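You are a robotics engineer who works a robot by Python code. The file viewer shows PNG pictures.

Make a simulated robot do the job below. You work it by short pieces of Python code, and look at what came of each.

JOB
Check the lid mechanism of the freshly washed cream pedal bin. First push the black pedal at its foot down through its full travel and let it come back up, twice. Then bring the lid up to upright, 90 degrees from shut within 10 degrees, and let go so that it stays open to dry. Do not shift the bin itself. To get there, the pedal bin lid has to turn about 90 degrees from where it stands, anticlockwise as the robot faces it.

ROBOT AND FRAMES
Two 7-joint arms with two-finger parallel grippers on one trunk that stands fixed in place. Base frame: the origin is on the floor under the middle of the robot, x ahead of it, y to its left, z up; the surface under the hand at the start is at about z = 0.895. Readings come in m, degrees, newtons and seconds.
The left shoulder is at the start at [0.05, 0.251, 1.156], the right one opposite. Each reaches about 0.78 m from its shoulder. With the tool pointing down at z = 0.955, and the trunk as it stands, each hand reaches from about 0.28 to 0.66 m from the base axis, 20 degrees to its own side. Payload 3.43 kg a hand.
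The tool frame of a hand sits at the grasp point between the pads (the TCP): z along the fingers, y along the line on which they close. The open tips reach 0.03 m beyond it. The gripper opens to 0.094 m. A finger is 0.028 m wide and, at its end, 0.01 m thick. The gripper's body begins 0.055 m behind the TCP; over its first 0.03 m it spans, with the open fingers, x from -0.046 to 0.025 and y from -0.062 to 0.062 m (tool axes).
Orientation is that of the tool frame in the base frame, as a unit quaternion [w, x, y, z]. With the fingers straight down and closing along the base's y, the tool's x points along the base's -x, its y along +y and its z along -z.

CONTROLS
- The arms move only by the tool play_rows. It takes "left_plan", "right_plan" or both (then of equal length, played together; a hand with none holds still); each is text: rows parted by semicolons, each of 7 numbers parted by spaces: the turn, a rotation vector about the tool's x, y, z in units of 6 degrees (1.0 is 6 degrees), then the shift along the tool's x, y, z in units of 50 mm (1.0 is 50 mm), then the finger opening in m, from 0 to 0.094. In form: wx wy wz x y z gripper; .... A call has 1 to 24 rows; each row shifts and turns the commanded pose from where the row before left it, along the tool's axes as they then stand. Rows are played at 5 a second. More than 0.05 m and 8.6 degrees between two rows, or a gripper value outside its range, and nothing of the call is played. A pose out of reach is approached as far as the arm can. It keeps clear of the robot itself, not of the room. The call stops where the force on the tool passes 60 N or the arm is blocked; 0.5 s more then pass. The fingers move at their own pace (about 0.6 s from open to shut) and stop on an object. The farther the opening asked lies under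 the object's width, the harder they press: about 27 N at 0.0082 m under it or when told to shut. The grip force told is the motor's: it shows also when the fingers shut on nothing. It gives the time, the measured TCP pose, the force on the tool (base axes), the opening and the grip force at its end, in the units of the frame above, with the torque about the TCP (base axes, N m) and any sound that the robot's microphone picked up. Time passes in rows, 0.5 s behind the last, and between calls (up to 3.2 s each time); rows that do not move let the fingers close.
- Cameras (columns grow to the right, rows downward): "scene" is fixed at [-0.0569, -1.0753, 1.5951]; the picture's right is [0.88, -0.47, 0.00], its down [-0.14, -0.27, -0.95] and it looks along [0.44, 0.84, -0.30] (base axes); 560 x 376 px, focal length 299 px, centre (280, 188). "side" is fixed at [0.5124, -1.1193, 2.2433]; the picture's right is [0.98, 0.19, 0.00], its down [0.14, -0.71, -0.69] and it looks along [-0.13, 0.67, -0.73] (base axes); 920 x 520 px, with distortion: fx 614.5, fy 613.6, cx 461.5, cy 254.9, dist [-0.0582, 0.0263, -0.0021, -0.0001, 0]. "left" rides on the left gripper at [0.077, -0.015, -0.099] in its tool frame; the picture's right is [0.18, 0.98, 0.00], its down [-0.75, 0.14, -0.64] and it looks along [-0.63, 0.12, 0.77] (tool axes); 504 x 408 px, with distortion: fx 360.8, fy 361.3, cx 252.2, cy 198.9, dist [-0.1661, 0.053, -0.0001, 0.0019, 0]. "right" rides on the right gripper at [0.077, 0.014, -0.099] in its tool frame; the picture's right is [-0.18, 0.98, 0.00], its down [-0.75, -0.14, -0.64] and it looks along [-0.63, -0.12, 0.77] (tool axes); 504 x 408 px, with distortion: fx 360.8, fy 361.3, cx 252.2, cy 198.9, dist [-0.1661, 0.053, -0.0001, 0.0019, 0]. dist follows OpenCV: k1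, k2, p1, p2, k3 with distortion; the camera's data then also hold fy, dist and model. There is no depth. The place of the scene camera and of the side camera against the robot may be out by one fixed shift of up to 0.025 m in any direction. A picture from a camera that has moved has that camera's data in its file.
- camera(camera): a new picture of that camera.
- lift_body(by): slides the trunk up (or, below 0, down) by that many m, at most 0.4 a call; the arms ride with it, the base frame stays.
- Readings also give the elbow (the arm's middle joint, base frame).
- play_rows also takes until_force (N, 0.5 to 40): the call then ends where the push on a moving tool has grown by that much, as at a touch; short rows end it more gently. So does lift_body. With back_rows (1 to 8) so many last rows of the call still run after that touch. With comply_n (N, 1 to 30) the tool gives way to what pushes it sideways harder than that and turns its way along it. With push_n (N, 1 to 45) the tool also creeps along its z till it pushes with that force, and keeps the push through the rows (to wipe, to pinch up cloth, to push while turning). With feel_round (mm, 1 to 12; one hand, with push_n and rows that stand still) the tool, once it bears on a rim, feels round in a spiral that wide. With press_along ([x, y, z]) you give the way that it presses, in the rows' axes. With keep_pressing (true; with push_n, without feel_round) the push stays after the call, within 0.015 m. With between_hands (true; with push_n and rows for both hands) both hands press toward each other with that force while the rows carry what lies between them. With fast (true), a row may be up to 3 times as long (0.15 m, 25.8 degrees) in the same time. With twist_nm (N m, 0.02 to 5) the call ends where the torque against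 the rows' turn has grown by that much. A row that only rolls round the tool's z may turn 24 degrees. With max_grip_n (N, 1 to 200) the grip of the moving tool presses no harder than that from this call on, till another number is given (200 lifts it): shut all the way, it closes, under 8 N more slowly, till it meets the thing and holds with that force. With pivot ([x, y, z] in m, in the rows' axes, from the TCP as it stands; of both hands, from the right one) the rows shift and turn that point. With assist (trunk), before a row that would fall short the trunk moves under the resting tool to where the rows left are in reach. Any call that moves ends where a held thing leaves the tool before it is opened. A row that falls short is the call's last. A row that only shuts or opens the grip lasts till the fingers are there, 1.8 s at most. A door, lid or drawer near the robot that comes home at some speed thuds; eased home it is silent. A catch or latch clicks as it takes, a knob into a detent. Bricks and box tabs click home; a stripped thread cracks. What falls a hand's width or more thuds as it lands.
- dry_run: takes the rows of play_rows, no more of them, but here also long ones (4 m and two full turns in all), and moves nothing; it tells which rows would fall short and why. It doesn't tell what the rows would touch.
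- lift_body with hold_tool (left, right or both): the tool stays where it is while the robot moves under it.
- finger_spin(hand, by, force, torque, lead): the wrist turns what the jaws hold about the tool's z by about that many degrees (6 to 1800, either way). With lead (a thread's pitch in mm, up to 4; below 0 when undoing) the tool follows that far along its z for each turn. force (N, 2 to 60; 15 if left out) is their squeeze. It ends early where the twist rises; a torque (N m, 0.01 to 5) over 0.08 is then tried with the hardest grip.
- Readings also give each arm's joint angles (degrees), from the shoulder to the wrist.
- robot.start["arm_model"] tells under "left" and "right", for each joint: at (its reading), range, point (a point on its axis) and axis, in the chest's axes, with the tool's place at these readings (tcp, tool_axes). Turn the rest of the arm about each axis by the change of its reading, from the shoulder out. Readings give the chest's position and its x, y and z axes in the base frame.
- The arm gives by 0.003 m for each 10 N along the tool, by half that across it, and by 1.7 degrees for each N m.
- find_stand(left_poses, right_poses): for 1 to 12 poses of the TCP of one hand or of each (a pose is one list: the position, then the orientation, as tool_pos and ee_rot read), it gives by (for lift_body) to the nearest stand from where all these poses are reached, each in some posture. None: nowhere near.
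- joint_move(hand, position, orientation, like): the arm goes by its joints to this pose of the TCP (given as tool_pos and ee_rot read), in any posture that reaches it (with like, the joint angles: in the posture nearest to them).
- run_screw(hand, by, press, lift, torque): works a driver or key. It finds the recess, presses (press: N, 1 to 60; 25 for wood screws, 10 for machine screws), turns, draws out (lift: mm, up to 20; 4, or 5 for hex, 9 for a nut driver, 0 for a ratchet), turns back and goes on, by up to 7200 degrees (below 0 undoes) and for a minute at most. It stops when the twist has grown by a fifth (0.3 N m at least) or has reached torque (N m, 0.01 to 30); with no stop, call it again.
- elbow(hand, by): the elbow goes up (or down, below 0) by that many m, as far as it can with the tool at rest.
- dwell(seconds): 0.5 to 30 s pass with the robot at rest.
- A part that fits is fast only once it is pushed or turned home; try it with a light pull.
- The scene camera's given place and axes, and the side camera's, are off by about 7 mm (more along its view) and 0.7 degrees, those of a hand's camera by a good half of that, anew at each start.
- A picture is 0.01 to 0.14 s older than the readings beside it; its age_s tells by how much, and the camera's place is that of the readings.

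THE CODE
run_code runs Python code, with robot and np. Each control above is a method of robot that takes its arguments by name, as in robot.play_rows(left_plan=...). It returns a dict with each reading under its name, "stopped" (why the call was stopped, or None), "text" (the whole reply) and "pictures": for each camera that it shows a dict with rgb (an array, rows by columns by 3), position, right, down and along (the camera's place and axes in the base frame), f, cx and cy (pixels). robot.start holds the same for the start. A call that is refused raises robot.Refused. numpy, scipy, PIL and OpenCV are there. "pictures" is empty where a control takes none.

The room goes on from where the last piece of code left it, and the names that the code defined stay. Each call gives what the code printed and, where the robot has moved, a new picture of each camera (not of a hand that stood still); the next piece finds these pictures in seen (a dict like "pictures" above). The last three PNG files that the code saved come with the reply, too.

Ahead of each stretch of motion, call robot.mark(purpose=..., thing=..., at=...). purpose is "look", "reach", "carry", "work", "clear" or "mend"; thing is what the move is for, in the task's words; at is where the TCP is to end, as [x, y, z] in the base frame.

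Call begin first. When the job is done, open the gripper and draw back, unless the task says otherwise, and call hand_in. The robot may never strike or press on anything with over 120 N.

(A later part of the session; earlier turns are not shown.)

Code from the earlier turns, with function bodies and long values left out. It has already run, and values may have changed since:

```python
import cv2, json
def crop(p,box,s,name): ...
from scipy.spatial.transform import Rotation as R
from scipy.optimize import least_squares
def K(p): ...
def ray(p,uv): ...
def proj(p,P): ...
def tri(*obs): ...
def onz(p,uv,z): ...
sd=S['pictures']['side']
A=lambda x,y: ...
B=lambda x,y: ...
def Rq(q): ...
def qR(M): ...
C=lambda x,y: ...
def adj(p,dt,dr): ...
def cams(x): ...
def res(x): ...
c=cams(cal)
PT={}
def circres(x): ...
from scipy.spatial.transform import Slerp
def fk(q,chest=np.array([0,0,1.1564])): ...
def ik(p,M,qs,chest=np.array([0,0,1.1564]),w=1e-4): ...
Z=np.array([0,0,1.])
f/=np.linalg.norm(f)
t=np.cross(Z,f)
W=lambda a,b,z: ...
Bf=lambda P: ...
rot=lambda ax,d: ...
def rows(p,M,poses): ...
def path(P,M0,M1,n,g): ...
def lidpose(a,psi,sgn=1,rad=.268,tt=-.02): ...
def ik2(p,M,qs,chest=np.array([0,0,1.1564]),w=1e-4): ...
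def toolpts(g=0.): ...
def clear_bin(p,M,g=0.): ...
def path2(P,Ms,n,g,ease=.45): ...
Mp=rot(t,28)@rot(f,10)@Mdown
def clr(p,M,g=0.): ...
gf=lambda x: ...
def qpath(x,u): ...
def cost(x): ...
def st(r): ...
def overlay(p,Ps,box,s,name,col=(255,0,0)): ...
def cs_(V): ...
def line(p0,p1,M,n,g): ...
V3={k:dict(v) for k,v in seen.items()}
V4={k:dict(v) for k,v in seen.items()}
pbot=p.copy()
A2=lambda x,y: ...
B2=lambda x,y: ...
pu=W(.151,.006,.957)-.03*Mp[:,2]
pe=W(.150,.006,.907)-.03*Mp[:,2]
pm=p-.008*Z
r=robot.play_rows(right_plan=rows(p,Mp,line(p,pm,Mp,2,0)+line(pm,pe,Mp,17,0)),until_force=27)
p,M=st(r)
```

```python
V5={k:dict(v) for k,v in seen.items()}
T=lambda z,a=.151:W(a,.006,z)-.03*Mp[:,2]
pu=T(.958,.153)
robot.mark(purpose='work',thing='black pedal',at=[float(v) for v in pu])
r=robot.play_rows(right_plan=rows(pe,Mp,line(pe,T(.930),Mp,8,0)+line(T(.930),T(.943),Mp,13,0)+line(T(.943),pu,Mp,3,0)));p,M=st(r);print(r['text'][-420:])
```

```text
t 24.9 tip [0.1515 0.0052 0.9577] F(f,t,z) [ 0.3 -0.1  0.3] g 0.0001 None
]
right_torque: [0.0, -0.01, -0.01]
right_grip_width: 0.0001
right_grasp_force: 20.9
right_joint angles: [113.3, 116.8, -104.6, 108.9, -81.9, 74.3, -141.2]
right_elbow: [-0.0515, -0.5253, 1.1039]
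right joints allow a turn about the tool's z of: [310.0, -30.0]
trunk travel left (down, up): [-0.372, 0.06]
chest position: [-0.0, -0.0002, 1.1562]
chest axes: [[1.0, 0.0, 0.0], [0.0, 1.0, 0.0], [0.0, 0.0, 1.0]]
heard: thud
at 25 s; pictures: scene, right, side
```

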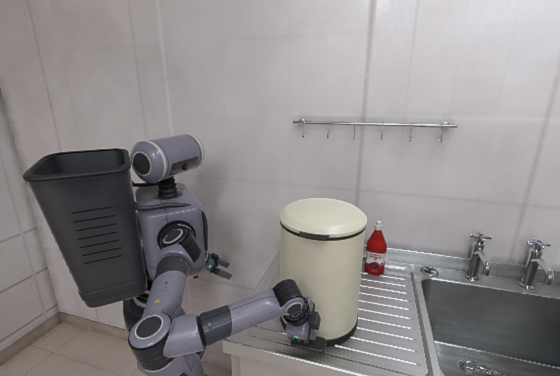

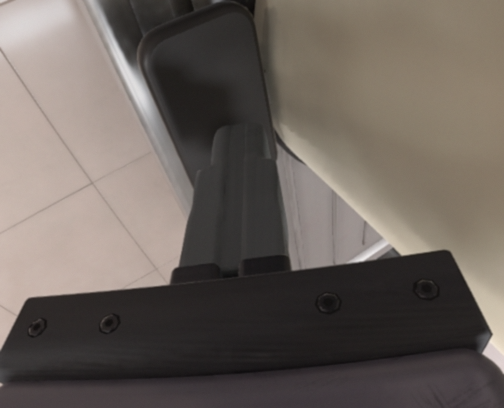

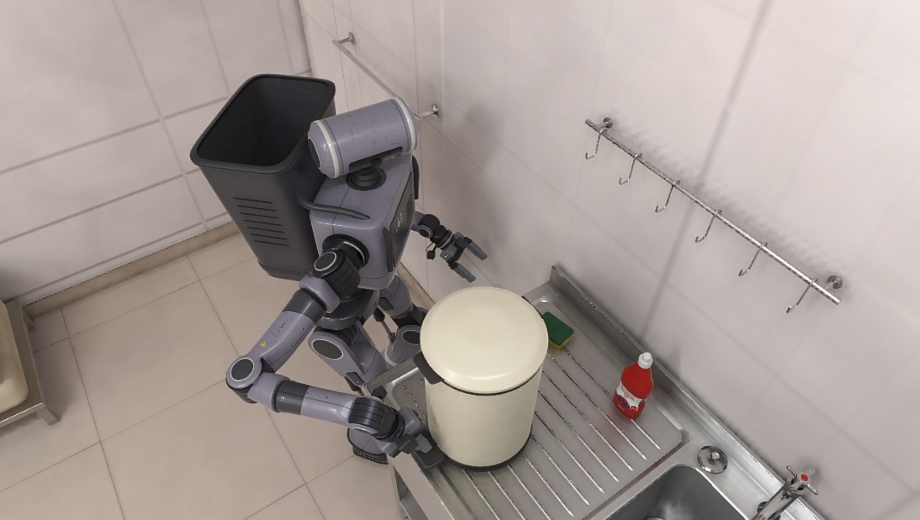

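```python
V6={k:dict(v) for k,v in seen.items()};qcur=np.array(r['right_joint angles'])
und=[A2(*x) for x in[(143,380),(160,470),(215,555),(300,615),(620,657),(700,630),(775,555),(806,450),(790,365),(740,275),(660,208),(570,172),(450,155),(350,165),(250,205),(175,280)]]
und_sd=[B2(*x) for x in[(378,100),(400,142),(460,228),(550,335),(640,435),(830,630),(880,677)]]
def lp(h,a,r_,tt,n): return W(h[0],0,h[1])+rot(-t,a)@(r_*f+tt*t+n*Z)
def onplane(cam,uv,P0,n):
    o,v=ray(cam,uv);return o+v*((P0-o)@n)/(v@n)
def rs(x):
    P0=W(x[0],x[1],x[2]);n=rot(-t,x[3])@Z;th=np.linspace(0,2*np.pi,2000)
    Cc=P0+x[4]*(np.outer(np.cos(th),rot(-t,x[3])@f)+np.outer(np.sin(th),t));r_=[]
    for cam,U_ in((c['sc'],und),(c['sd'],und_sd)):
        uv=proj(cam,Cc).astype(np.float32)
        r_+=[cv2.pointPolygonTest(uv,tuple(map(float,u_)),True) for u_ in U_]
    return r_
s=least_squares(rs,[-.07,0.001,1.35,65,.125],diff_step=[1e-2,.5,5e-4,5e-3,5e-3],x_scale=[.01,.01,.01,2,.01]);print(s.x,np.round(s.fun,1))
print({k:Bf(PT[k]) for k in('tFL','tFR','tBL','tBR')})
th=np.radians(s.x[3]);Rm=np.array([[np.cos(th),-np.sin(th)],[np.sin(th),np.cos(th)]])
for a0,a1 in[((.146,1.251),(-.0147,1.4893)),((.121,1.2494),(-.023,1.4673)),((0,1.241),(s.x[0],s.x[2]))]:
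    print(np.linalg.solve(np.eye(2)-Rm,np.array(a1)-Rm@a0))
ims=[robot.camera(camera='scene')['pictures']['scene']['rgb'].astype(float) for i in range(3)]
a_=dict(c['sc']);a_['rgb']=np.mean(ims,0).astype(np.uint8)
overlay(a_,[W(.146,s_*.033,1.251) for s_ in(-1,1)]+[W(.12,s_*.039,1.251) for s_ in(-1,1)],(275,215,370,255),11,'a.png')
d=np.abs(V6['side']['rgb'].astype(int)-sd['rgb']).astype(np.uint8)
crop(dict(rgb=np.clip(d.astype(int)*4,0,255).astype(np.uint8)),(380,270,680,490),3,'b.png')
```

```text
[-0.0707  0.0025  1.3548 65.2696  0.1248] [ 0.  -0.  -0.2  0.4  0.2 -0.7 -0.2  0.4  0.6 -0.2 -0.5 -0.2  0.1  0.1
 -0.   0.1 -0.1  0.1 -0.2  0.   0.3  0.2 -0.3]
{'tFL': array([ 0.1447, -0.0339,  1.2496]), 'tFR': array([0.1488, 0.0386, 1.2546]), 'tBL': array([ 0.1219, -0.0377,  1.2493]), 'tBR': array([0.1213, 0.0394, 1.2494])}
[-0.1204  1.2447]
[-0.1211  1.2459]
[-0.1242  1.2427]
at 25 s; pictures: a.png, b.png
```

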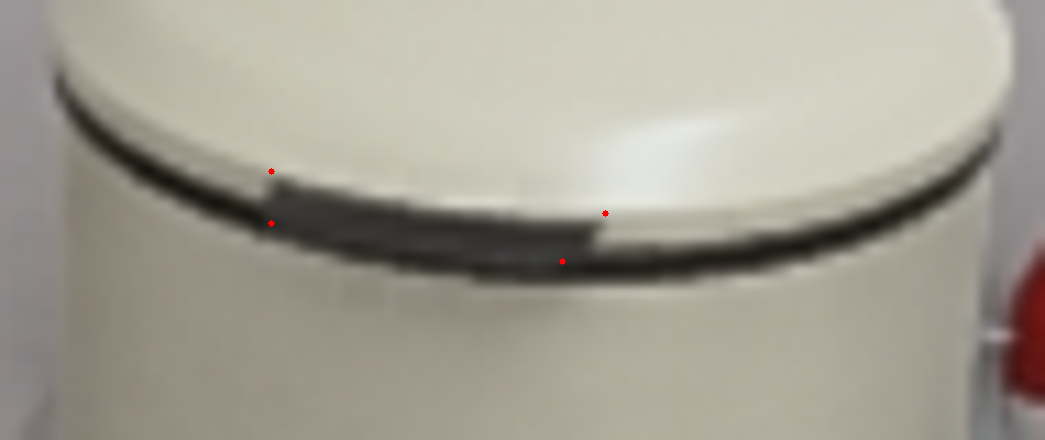

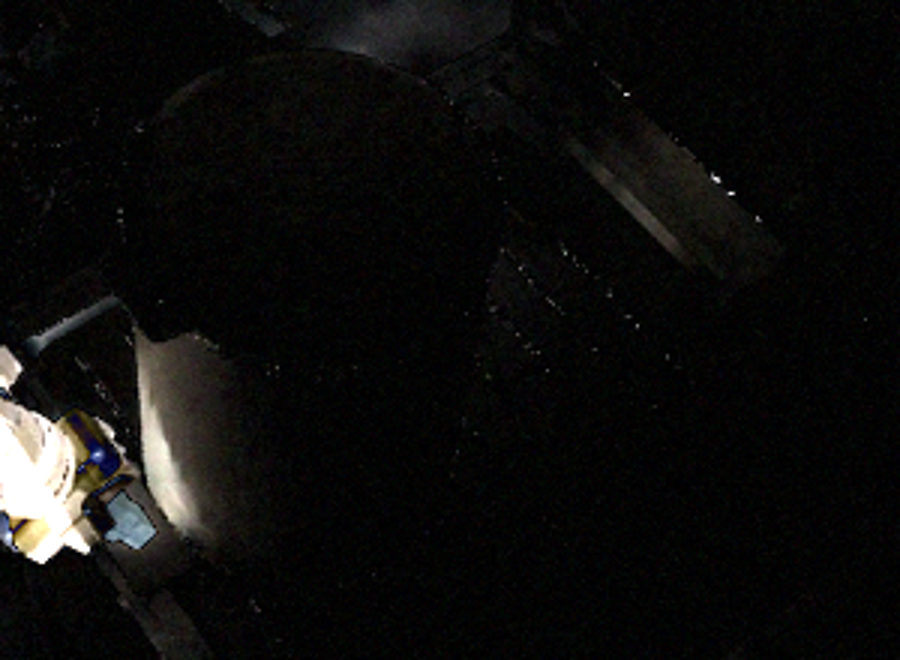

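```python
H=W(-.122,0,1.244)
def lidpose(a,psi,back=0,cf=.1295,ct=-.017,n=.005,lag=0):
    z=-f*np.cos(np.radians(psi))+t*np.sin(np.radians(psi));y=Z;M=np.stack([np.cross(y,z),y,z],1)
    corner=H+rot(-t,a)@((cf+.122)*f+ct*t+n*Z);M=rot(-t,a-lag)@M
    return corner-M@[.014,0,.03+back],M
psi_=lambda a:54+12*a/90
pg,Mg=lidpose(0,54,back=.04)
q=qcur.copy()
Mm=Slerp([0,1],R.from_matrix([Mp,Mg]))
P2=path2([pu,W(.205,-.02,1.07),W(.21,-.055,1.18),pg],[Mp,Mm(.3).as_matrix(),Mm(.72).as_matrix(),Mg],16,lambda x:float(np.clip((x-.3)*.08,0,.04)))
pp,MM=pu,Mp
for p_,M_,g in P2:
    q,e=ik2(p_,M_,q);J=fk(q)[2];print(Bf(p_).round(3),q.round(0),round(e,4),Bf(J[3]).round(2),round(clr(p_,M_,g),3),round(np.linalg.norm(p_-pp),3),round(np.degrees(R.from_matrix(MM.T@M_).magnitude()),1));pp,MM=p_,M_
for a in range(0,97,6):
    p_,M_=lidpose(a,psi_(a));q,e=ik2(p_,M_,q);J=fk(q)[2];print(a,Bf(p_).round(3),q.round(0),round(e,4),Bf(J[3]).round(2),Bf(J[5]).round(2))
print(robot.dry_run(right_plan=rows(pu,Mp,P2))['text'])
PP=P2[1::2]+[(*lidpose(a,psi_(a)),.013) for a in np.linspace(0,93,15)]+[(*lidpose(93,66,back=.07),.04)]
print(robot.dry_run(right_plan=rows(pu,Mp,PP))['text'])
```

```text
[ 0.172 -0.001  0.994] [ 113.  119. -103.  109.  -81.   74. -141.] 0.0 [ 0.41 -0.28  1.1 ] 0.019 0.011 2.5
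[ 0.178 -0.004  1.006] [ 114.  121. -100.  110.  -80.   75. -141.] 0.0 [ 0.42 -0.29  1.1 ] 0.026 0.014 3.1
[ 0.185 -0.007  1.021] [ 115.  124.  -98.  111.  -78.   75. -141.] 0.0 [ 0.42 -0.3   1.09] 0.031 0.016 3.7
[ 0.193 -0.011  1.037] [ 115.  126.  -95.  112.  -76.   75. -140.] 0.0 [ 0.42 -0.31  1.09] 0.038 0.018 4.2
[ 0.2   -0.015  1.054] [ 117.  129.  -93.  113.  -75.   75. -139.] 0.0 [ 0.42 -0.33  1.08] 0.044 0.02 4.7
[ 0.206 -0.021  1.074] [ 118.  132.  -90.  115.  -73.   74. -137.] 0.0 [ 0.42 -0.34  1.07] 0.048 0.021 5.1
[ 0.211 -0.028  1.094] [ 120.  134.  -87.  116.  -72.   73. -134.] 0.0 [ 0.42 -0.35  1.06] 0.051 0.022 5.6
[ 0.214 -0.035  1.115] [ 122.  137.  -84.  118.  -71.   72. -131.] 0.0001 [ 0.42 -0.36  1.05] 0.053 0.022 5.9
[ 0.215 -0.042  1.136] [ 124.  139.  -82.  121.  -70.   71. -126.] 0.0001 [ 0.41 -0.37  1.04] 0.053 0.022 6.0
[ 0.214 -0.049  1.156] [ 127.  140.  -80.  123.  -71.   69. -121.] 0.0001 [ 0.41 -0.37  1.03] 0.053 0.022 6.0
[ 0.211 -0.054  1.176] [ 130.  141.  -78.  126.  -73.   67. -115.] 0.0001 [ 0.4  -0.37  1.02] 0.051 0.021 5.8
[ 0.206 -0.058  1.195] [ 132.  141.  -77.  129.  -75.   65. -108.] 0.0001 [ 0.4  -0.36  1.01] 0.036 0.019 5.5
[ 0.199 -0.061  1.211] [ 134.  140.  -77.  132.  -79.   63. -102.] 0.0001 [ 0.4  -0.36  1.01] 0.02 0.018 5.1
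[ 0.193 -0.063  1.226] [136. 140. -77. 134. -83.  61. -95.] 0.0001 [ 0.39 -0.35  1.01] 0.014 0.016 4.5
[ 0.187 -0.064  1.239] [137. 139. -77. 136. -87.  59. -89.] 0.0001 [ 0.39 -0.34  1.  ] 0.017 0.014 3.9
[ 0.182 -0.065  1.249] [138. 138. -77. 138. -91.  58. -83.] 0.0002 [ 0.39 -0.34  1.01] 0.026 0.011 3.1
0 [ 0.158 -0.033  1.249] [ 136.  132.  -84.  136. -100.   52.  -78.] 0.0001 [ 0.4  -0.32  1.02] [ 0.27 -0.19  1.25]
6 [ 0.156 -0.033  1.278] [134. 124. -76. 133. -99.  60. -78.] 0.0001 [ 0.4  -0.29  1.06] [ 0.27 -0.19  1.29]
12 [ 0.151 -0.034  1.307] [131. 116. -69. 129. -99.  69. -78.] 0.0001 [ 0.4  -0.26  1.09] [ 0.26 -0.19  1.33]
18 [ 0.143 -0.034  1.335] [ 130.  106.  -64.  125. -100.   78.  -79.] 0.0001 [ 0.39 -0.23  1.12] [ 0.24 -0.19  1.37]
24 [ 0.131 -0.035  1.362] [ 130.   97.  -60.  120. -102.   88.  -82.] 0.0001 [ 0.37 -0.19  1.15] [ 0.23 -0.19  1.4 ]
30 [ 0.117 -0.035  1.388] [ 131.   87.  -59.  115. -106.   97.  -85.] 0.0001 [ 0.34 -0.17  1.18] [ 0.2  -0.2   1.44]
36 [ 0.101 -0.035  1.412] [ 135.   79.  -60.  110. -109.  103.  -89.] 0.0001 [ 0.31 -0.15  1.22] [ 0.18 -0.2   1.47]
42 [ 0.082 -0.036  1.434] [ 139.   71.  -65.  104. -112.  108.  -93.] 0.0001 [ 0.29 -0.15  1.25] [ 0.15 -0.2   1.5 ]
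48 [ 0.061 -0.036  1.454] [ 143.   64.  -70.   98. -114.  110.  -96.] 0.0001 [ 0.27 -0.15  1.28] [ 0.12 -0.2   1.52]
54 [ 0.037 -0.037  1.472] [ 147.   57.  -76.   92. -115.  110. -100.] 0.0001 [ 0.25 -0.15  1.31] [ 0.09 -0.2   1.55]
60 [ 0.013 -0.037  1.487] [ 150.   51.  -82.   86. -115.  110. -104.] 0.0001 [ 0.23 -0.16  1.33] [ 0.06 -0.2   1.56]
66 [-0.014 -0.037  1.5  ] [ 151.   44.  -87.   80. -115.  109. -108.] 0.0001 [ 0.2  -0.18  1.36] [ 0.02 -0.21  1.58]
72 [-0.041 -0.038  1.509] [ 152.   38.  -92.   73. -115.  108. -112.] 0.0001 [ 0.18 -0.19  1.38] [-0.01 -0.21  1.59]
78 [-0.069 -0.038  1.516] [ 152.   31.  -96.   66. -115.  107. -117.] 0.0001 [ 0.15 -0.2   1.39] [-0.05 -0.21  1.6 ]
84 [-0.098 -0.038  1.52 ] [ 152.   24.  -99.   59. -115.  105. -122.] 0.0001 [ 0.12 -0.22  1.4 ] [-0.09 -0.21  1.6 ]
90 [-0.127 -0.039  1.52 ] [ 150.   18. -103.   52. -114.  104. -127.] 0.0001 [ 0.09 -0.23  1.41] [-0.13 -0.21  1.6 ]
96 [-0.156 -0.039  1.518] [ 148.   11. -105.   43. -115.  102. -133.] 0.0001 [ 0.05 -0.25  1.4 ] [-0.16 -0.21  1.59]
every row is in reach
every row is in reach
at 25 s; pictures: scene, side
```

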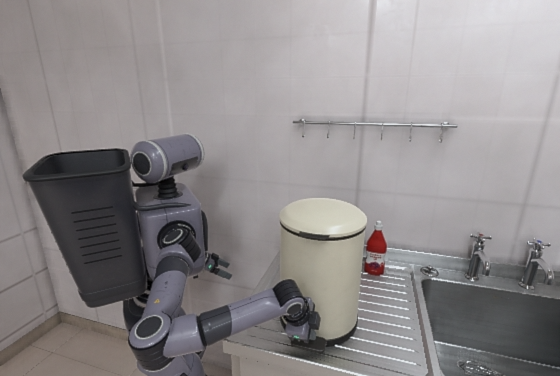

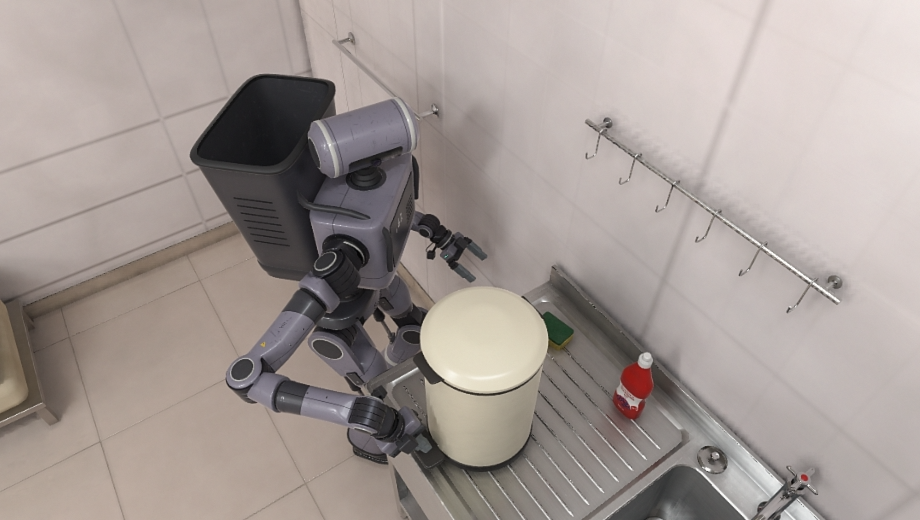

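```python
P2=path2([pu,W(.208,-.02,1.07),W(.219,-.058,1.19),pg],[Mp,Mm(.3).as_matrix(),Mm(.74).as_matrix(),Mg],16,lambda x:float(np.clip((x-.3)*.07,0,.034)))
print([round(clr(*x),3) for x in P2])
d=robot.dry_run(right_plan=rows(pu,Mp,P2))['text'];print(d)
if d.startswith('every'):
    robot.mark(purpose='reach',thing='pedal bin lid',at=[float(v) for v in pg])
    r=robot.play_rows(right_plan=rows(pu,Mp,P2));p,M=st(r);print(r['text'][-520:]);print(Bf(p)-Bf(pg),np.degrees(R.from_matrix(M@Mg.T).as_rotvec()))
```

```text
[np.float64(0.019), np.float64(0.026), np.float64(0.032), np.float64(0.039), np.float64(0.046), np.float64(0.052), np.float64(0.057), np.float64(0.061), np.float64(0.064), np.float64(0.064), np.float64(0.063), np.float64(0.042), np.float64(0.027), np.float64(0.019), np.float64(0.017), np.float64(0.023)]
every row is in reach
t 28.4 tip [ 0.163  -0.0436  1.2498] F(f,t,z) [-0.2 -1.   0.2] g 0.0339 None
ight_tool_pos: [0.2501, -0.5044, 1.2498]
right_ee_rot: [0.536, 0.535, 0.462, 0.461]
right_ft_force: [-0.6, 0.8, 0.2]
right_torque: [0.01, 0.04, 0.03]
right_grip_width: 0.0339
right_grasp_force: 0.1
right_joint angles: [127.6, 140.1, -73.1, 138.9, -88.5, 49.1, -82.6]
right_elbow: [-0.1261, -0.4587, 1.0284]
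right joints allow a turn about the tool's z of: [260.0, -90.0]
trunk travel left (down, up): [-0.372, 0.06]
chest position: [0.0002, 0.0011, 1.1565]
chest axes: [[1.0, 0.0, 0.0], [0.0, 1.0, 0.0], [0.0, 0.0, 1.0]]
[-0.0014 -0.0025  0.0008] [-0.1143  0.0084 -0.057 ]
at 28 s; pictures: scene, right, side
```

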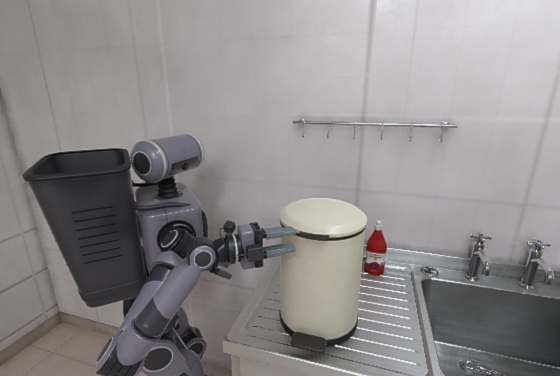

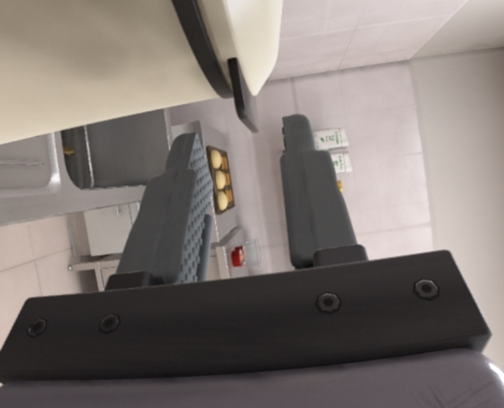

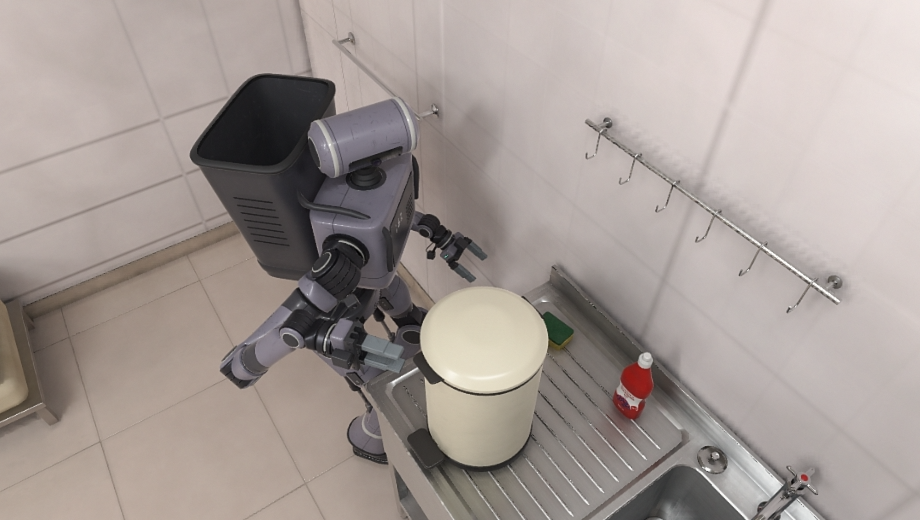

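```python
V7={k:dict(v) for k,v in seen.items()}
h=V7['right'];pn=h['position']-M@[.077,.014,-.099];print(Bf(pn),Bf(pg))
tab=[W(.146,s_*.036,1.249) for s_ in(-1,1)]+[W(.119,s_*.039,1.249) for s_ in(-1,1)]
circ=[W(.125*np.cos(a),.125*np.sin(a),1.242) for a in np.radians(np.arange(-50,10,6))]
tips=[pn+M@[sx,sy,.03] for sx in(-.014,.014) for sy in(-.017,.017)]
overlay(h,tab+tips+circ,(140,0,360,200),5,'a.png')
a_,b_=cs_(V7)
overlay(a_,tab+tips,(255,210,345,270),10,'b.png');overlay(b_,tab+tips+circ,(360,320,460,400),10,'c.png')
```

```text
[ 0.1793 -0.0685  1.2495] [ 0.182  -0.0654  1.249 ]
at 28 s; pictures: a.png, b.png, c.png
```

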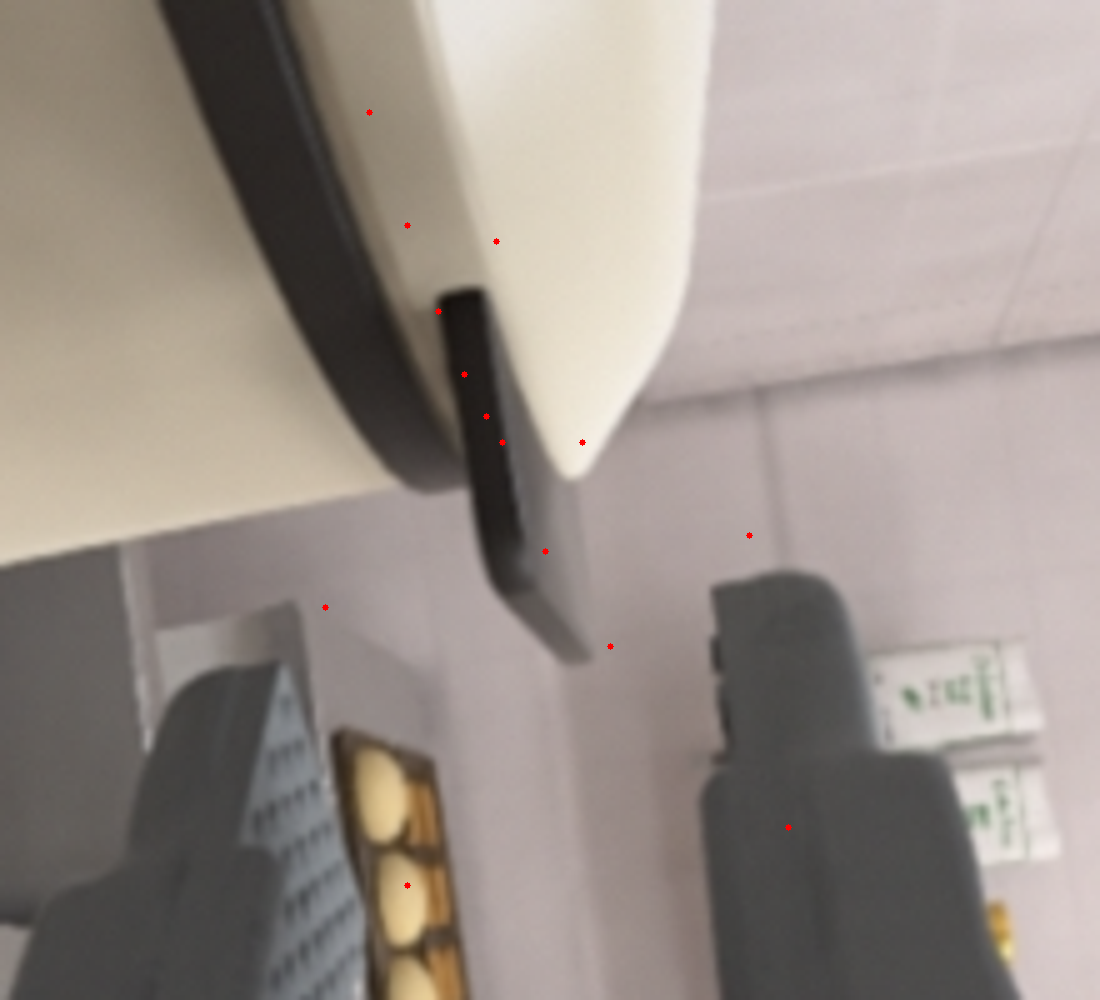

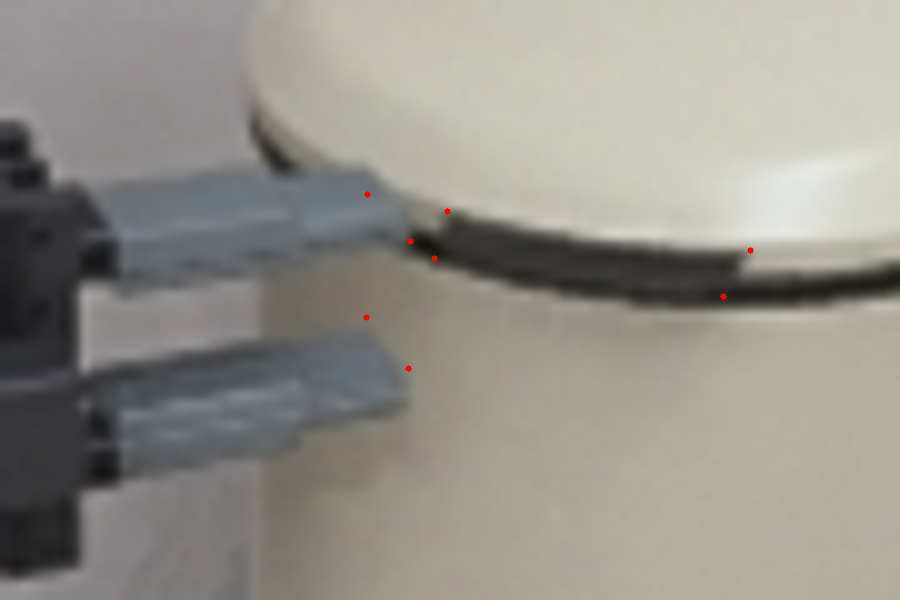

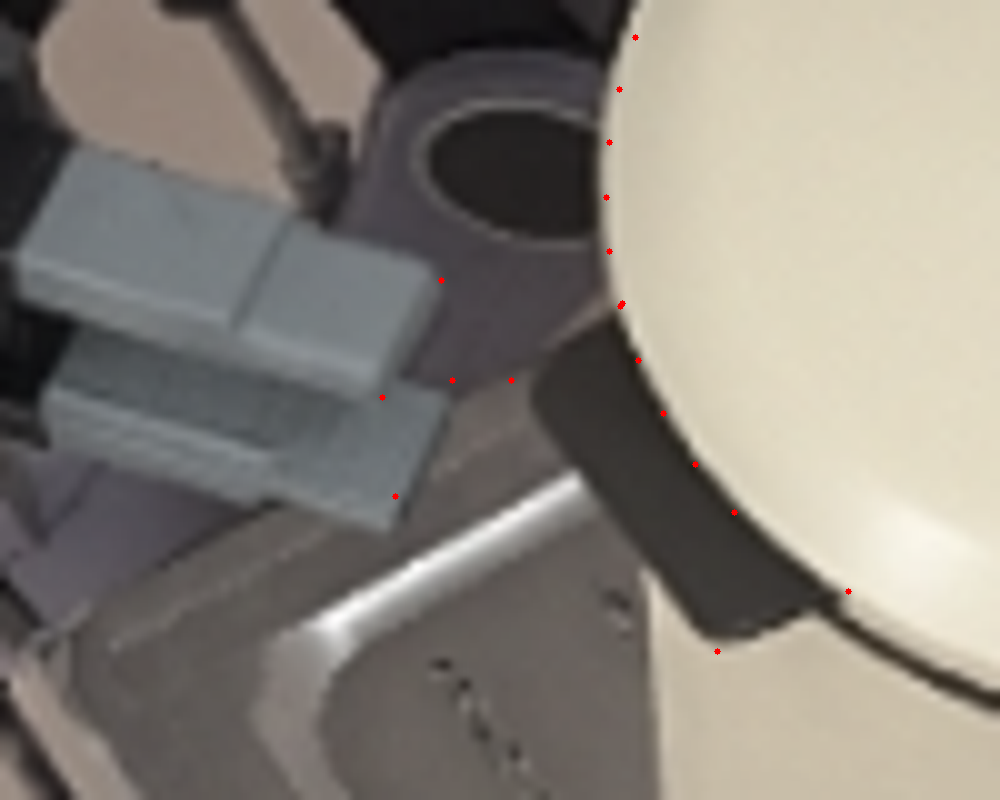

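```python
p0,M0=lidpose(0,54,cf=.130,ct=-.015)
PP=[(pg+(p0-pg)*(i+1)/8,M0,[.034,.034,.034,.028,.022,.016,.012,.012][i]) for i in range(8)]
robot.mark(purpose='reach',thing='pedal bin lid',at=[float(v) for v in p0])
r=robot.play_rows(right_plan=rows(pg,Mg,PP),until_force=3.5);p,M=st(r);print(Bf(p+M@[.014,0,.03]),Bf(p)-Bf(p0),r['right_joint angles'])
```

```text
t 30.5 tip [ 0.141  -0.0069  1.2506] F(f,t,z) [ 0.3 -0.6  0.2] g 0.012 None
[ 0.1297 -0.0151  1.2506] [-0.0003 -0.0001  0.0016] [126.0, 132.9, -79.4, 135.7, -98.1, 44.8, -76.9]
at 31 s; pictures: scene, right, side
```

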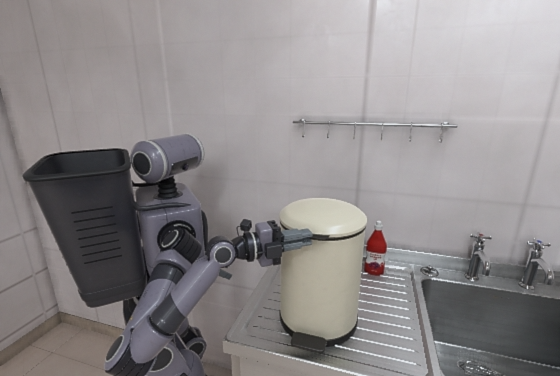

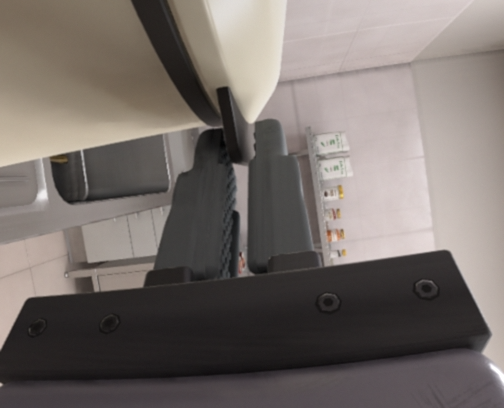

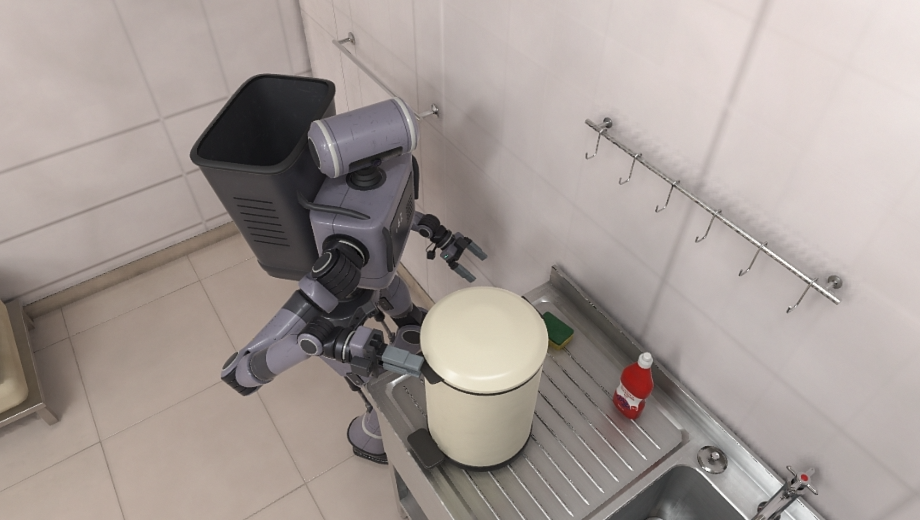

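```python
V8={k:dict(v) for k,v in seen.items()}
psi_=lambda a:54+12*min(1,a/60)
LP=lambda a,**k:lidpose(a,psi_(a),cf=.130-.0012*min(1,a/15),ct=-.015,**k)
aa=np.cumsum([1,1.5,2,2.5]+[3]*13)
PP=[(*LP(a),.012) for a in aa]
d=robot.dry_run(right_plan=rows(p0,M0,[(*LP(a),.012) for a in np.linspace(0,92,25)[1:]]))['text'];print(d)
if d.startswith('every'):
    robot.mark(purpose='work',thing='pedal bin lid',at=[float(v) for v in LP(90)[0]])
    r=robot.play_rows(right_plan=rows(p0,M0,PP));p,M=st(r);acur=aa[-1];print(acur,Bf(p)-Bf(PP[-1][0]),r['text'][-380:])
```

```text
every row is in reach
t 34.3 tip [ 0.0551 -0.0091  1.4386] F(f,t,z) [ 0.1  0.6 -0.2] g 0.0121 None
46.0 [-0.0024 -0.0005  0.0018] ]
right_grip_width: 0.0121
right_grasp_force: 0.6
right_joint angles: [133.3, 63.8, -58.3, 102.2, -120.6, 112.9, -95.7]
right_elbow: [0.1509, -0.5108, 1.2636]
right joints allow a turn about the tool's z of: [270.0, -80.0]
trunk travel left (down, up): [-0.372, 0.06]
chest position: [-0.0005, 0.0003, 1.1554]
chest axes: [[1.0, 0.0, 0.0], [0.0, 1.0, -0.0001], [0.0, 0.0001, 1.0]]
at 34 s; pictures: scene, right, side
```

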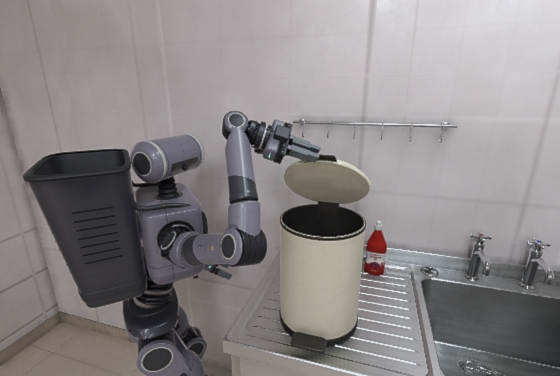

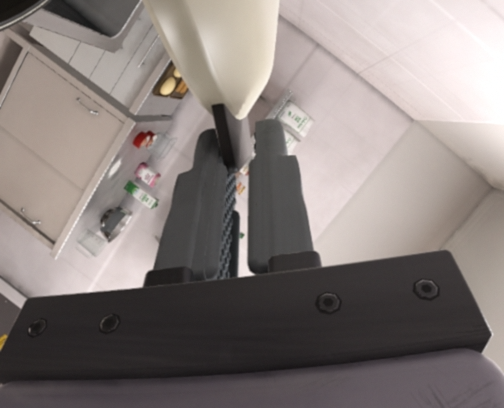

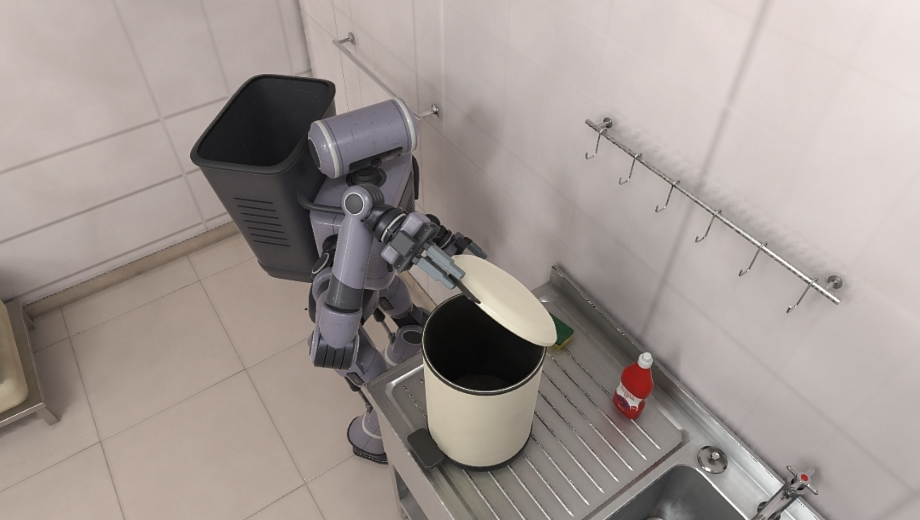

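```python
aa=acur+np.cumsum([2,2.5]+[3]*8+[2.5,2,1.5,1.5])
PP=[(*LP(a),.012) for a in aa]
robot.mark(purpose='work',thing='pedal bin lid',at=[float(v) for v in LP(90.5)[0]])
r=robot.play_rows(right_plan=rows(*LP(acur),PP));p,M=st(r);acur=aa[-1];print(acur,Bf(p)-Bf(PP[-1][0]),r['text'][-60:])
if r['stopped'] is None and np.linalg.norm(r['right_ft_force'])<3 and np.linalg.norm(p-PP[-1][0])<.007:
    aa=np.linspace(acur,90.5,10)[1:];PP=[(*LP(a),.012) for a in aa]
    r=robot.play_rows(right_plan=rows(*LP(acur),PP),until_force=3);p,M=st(r);print(Bf(p)-Bf(PP[-1][0]),r['text'][-380:])
cn=p+M@[.014,0,.03]-H;print(np.degrees(np.arctan2(cn[2],cn@f)),np.hypot(cn[2],cn@f))
```

```text
t 37.6 tip [-0.093  -0.0112  1.5033] F(f,t,z) [-0.  -0.7 -0.3] g 0.012 None
82.0 [-0.0029 -0.0018 -0.0024] : [[1.0, 0.0, 0.0], [0.0, 1.0, -0.0002], [0.0, 0.0002, 1.0]]
t 39.9 tip [-0.1309 -0.0106  1.5055] F(f,t,z) [ 0.3 -0.4 -0.3] g 0.012 None
[-0.0018 -0.0013 -0.0019] 3]
right_grip_width: 0.012
right_grasp_force: 0.1
right_joint angles: [144.1, 17.3, -89.6, 50.1, -126.9, 108.3, -130.5]
right_elbow: [0.2175, -0.3246, 1.3923]
right joints allow a turn about the tool's z of: [310.0, -40.0]
trunk travel left (down, up): [-0.372, 0.06]
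chest position: [-0.0006, 0.0003, 1.1559]
chest axes: [[1.0, 0.0, 0.0001], [0.0, 1.0, 0.0], [-0.0001, 0.0, 1.0]]
92.02905644678391 0.24891608801604415
at 40 s; pictures: scene, right, side
```

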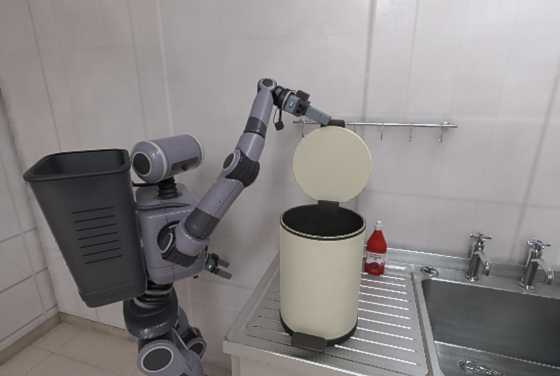

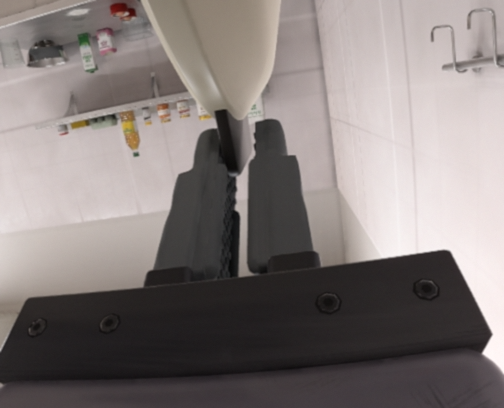

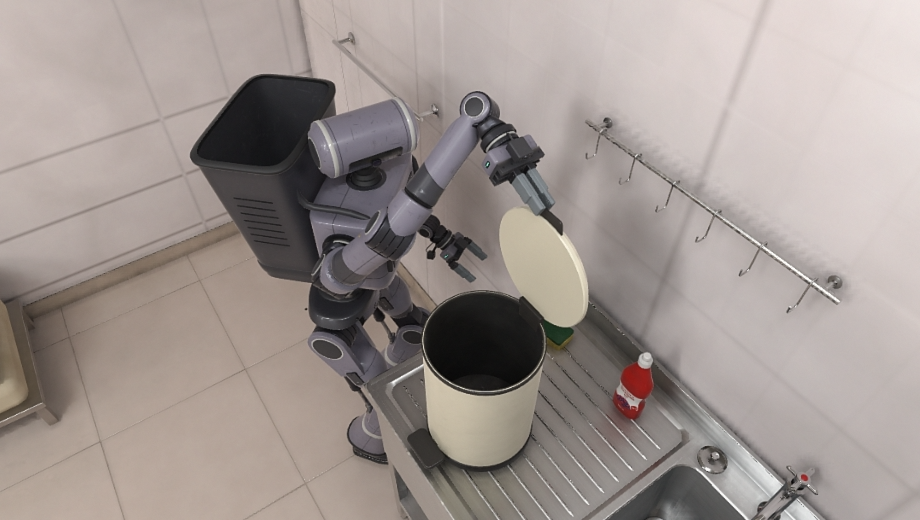

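```python
V9={k:dict(v) for k,v in seen.items()};acur=90.5
pq,Mq=LP(acur)
robot.mark(purpose='clear',thing='pedal bin lid',at=[float(v) for v in pq])
r=robot.play_rows(right_plan=rows(pq,Mq,[(pq,Mq,g) for g in(.025,.04,.05)]));p,M=st(r);print(r['text'][-80:])
```

```text
t 40.8 tip [-0.131  -0.0105  1.5058] F(f,t,z) [0.  0.  0.5] g 0.0499 None
 0.0003, 1.1559]
chest axes: [[1.0, 0.0, 0.0], [0.0, 1.0, 0.0], [0.0, 0.0, 1.0]]
at 41 s; pictures: scene, right, side
```

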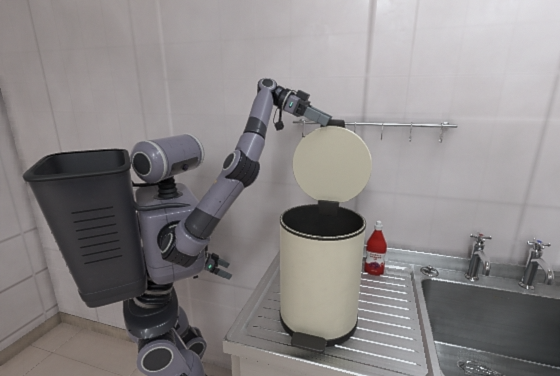

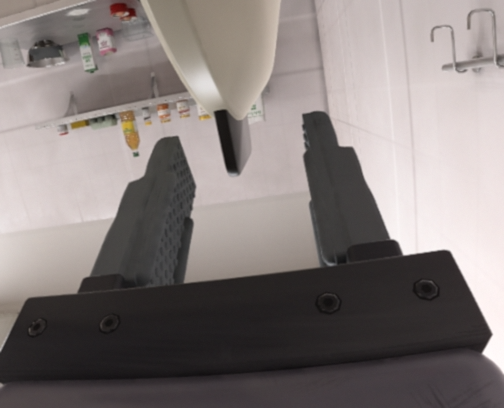

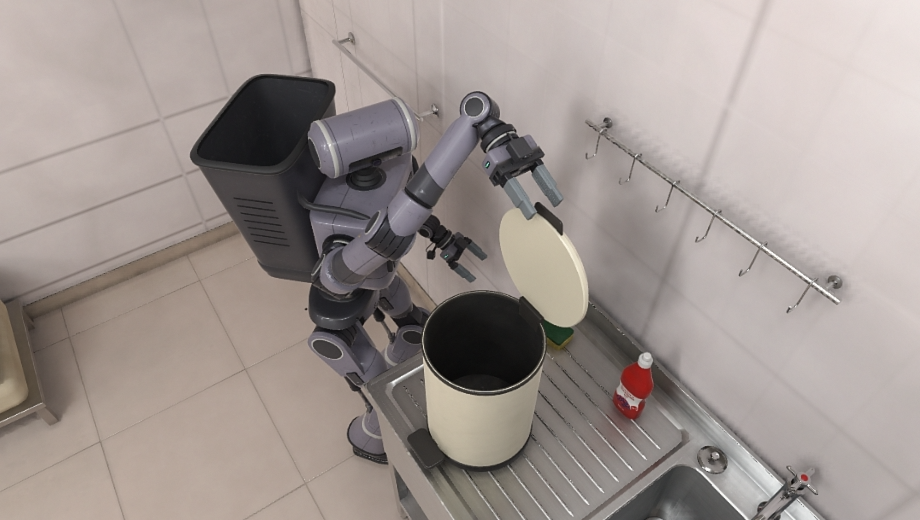

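```python
u=np.linspace(0,1,9)[1:];u=.4*u+.6*(3*u*u-2*u**3)
PP=[(pq-.12*v*Mq[:,2],Mq,min(.094,.05+.06*v)) for v in u]
d=robot.dry_run(right_plan=rows(pq,Mq,PP))['text'];print(d)
if d.startswith('every'):
    robot.mark(purpose='clear',thing='pedal bin lid',at=[float(v) for v in PP[-1][0]])
    r=robot.play_rows(right_plan=rows(pq,Mq,PP));p,M=st(r);print(r['text'][-80:])
VE={k:robot.camera(camera=k)['pictures'][k] for k in('scene','side')}
a_,b_=cs_(VE)
ring=[H+rot(-t,90)@((.122+.125*np.cos(x))*f+(.002+.125*np.sin(x))*t-.001*Z) for x in np.radians(np.arange(0,360,15))]
overlay(a_,ring,(270,105,390,245),6,'a.png');overlay(b_,ring,(470,180,620,350),6,'b.png')
d=np.abs(VE['side']['rgb'].astype(int)-sd['rgb']);crop(dict(rgb=np.clip(d*4,0,255).astype(np.uint8)),(380,270,680,490),3,'c.png')
```

```text
every row is in reach
t 42.9 tip [-0.1316 -0.1217  1.5583] F(f,t,z) [-0.5 -0.1  0.3] g 0.0942 None
9, 1.156]
chest axes: [[1.0, 0.0, 0.0], [0.0, 1.0, 0.0001], [0.0, -0.0001, 1.0]]
at 43 s; pictures: scene, right, side, a.png, b.png, c.png
```

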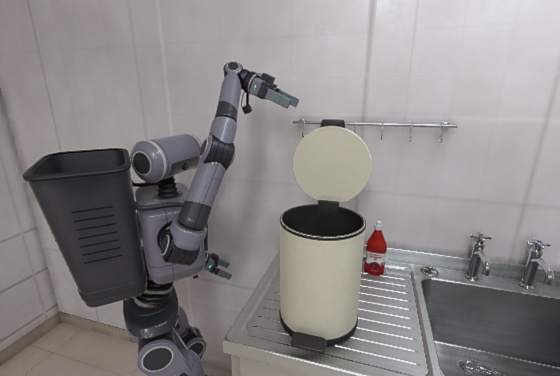

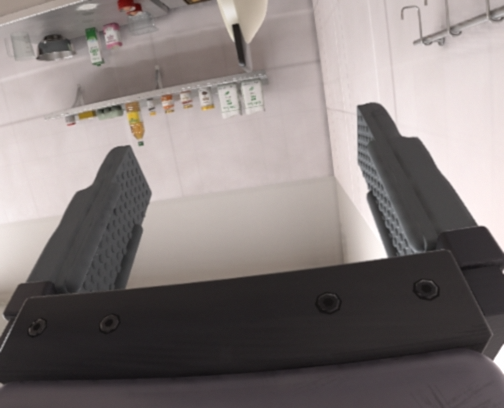

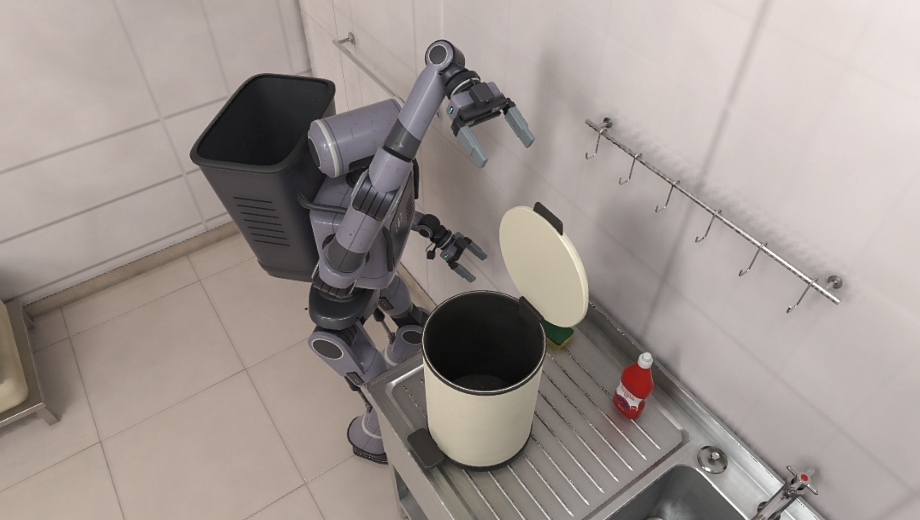

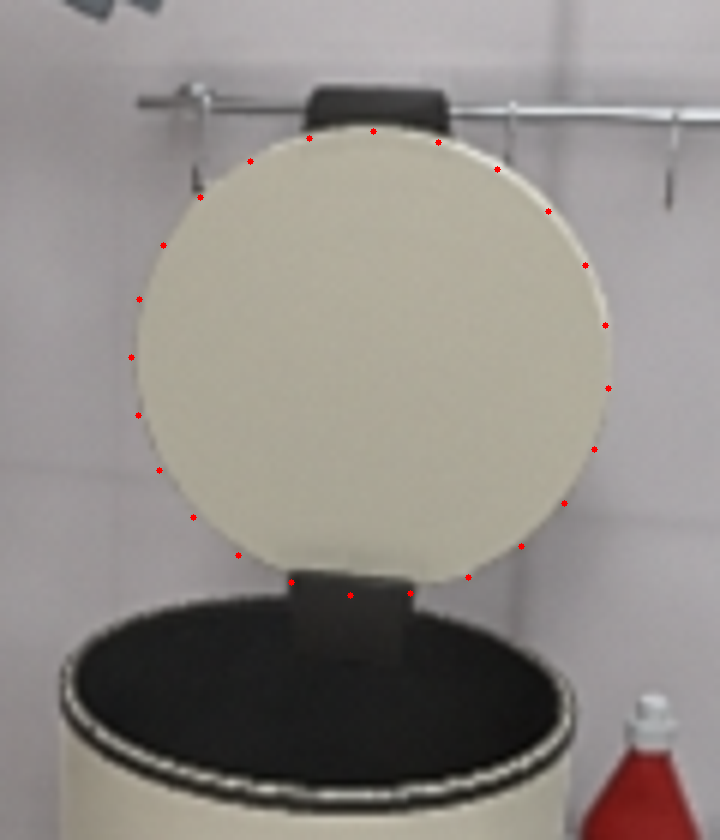

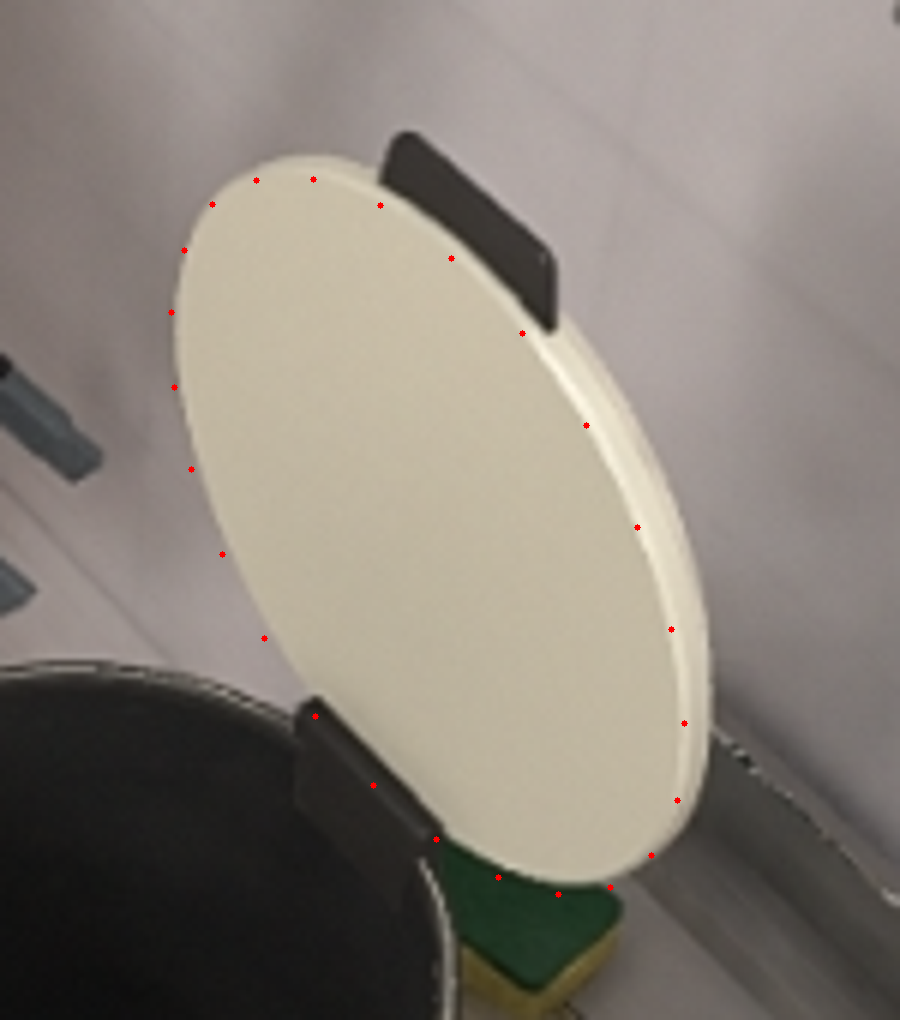

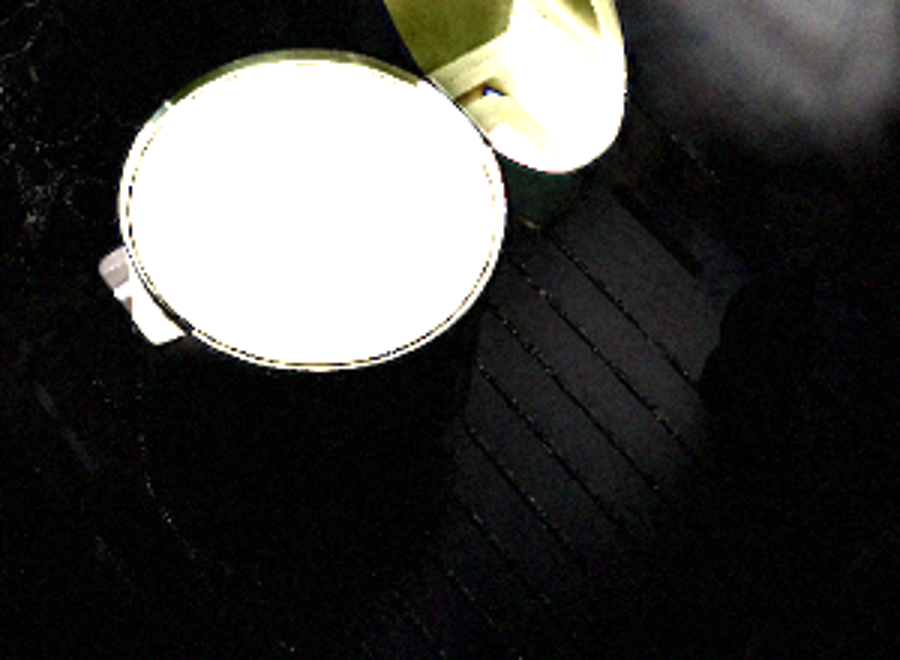

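Request:
hand_in()

```text
Handed in.
```

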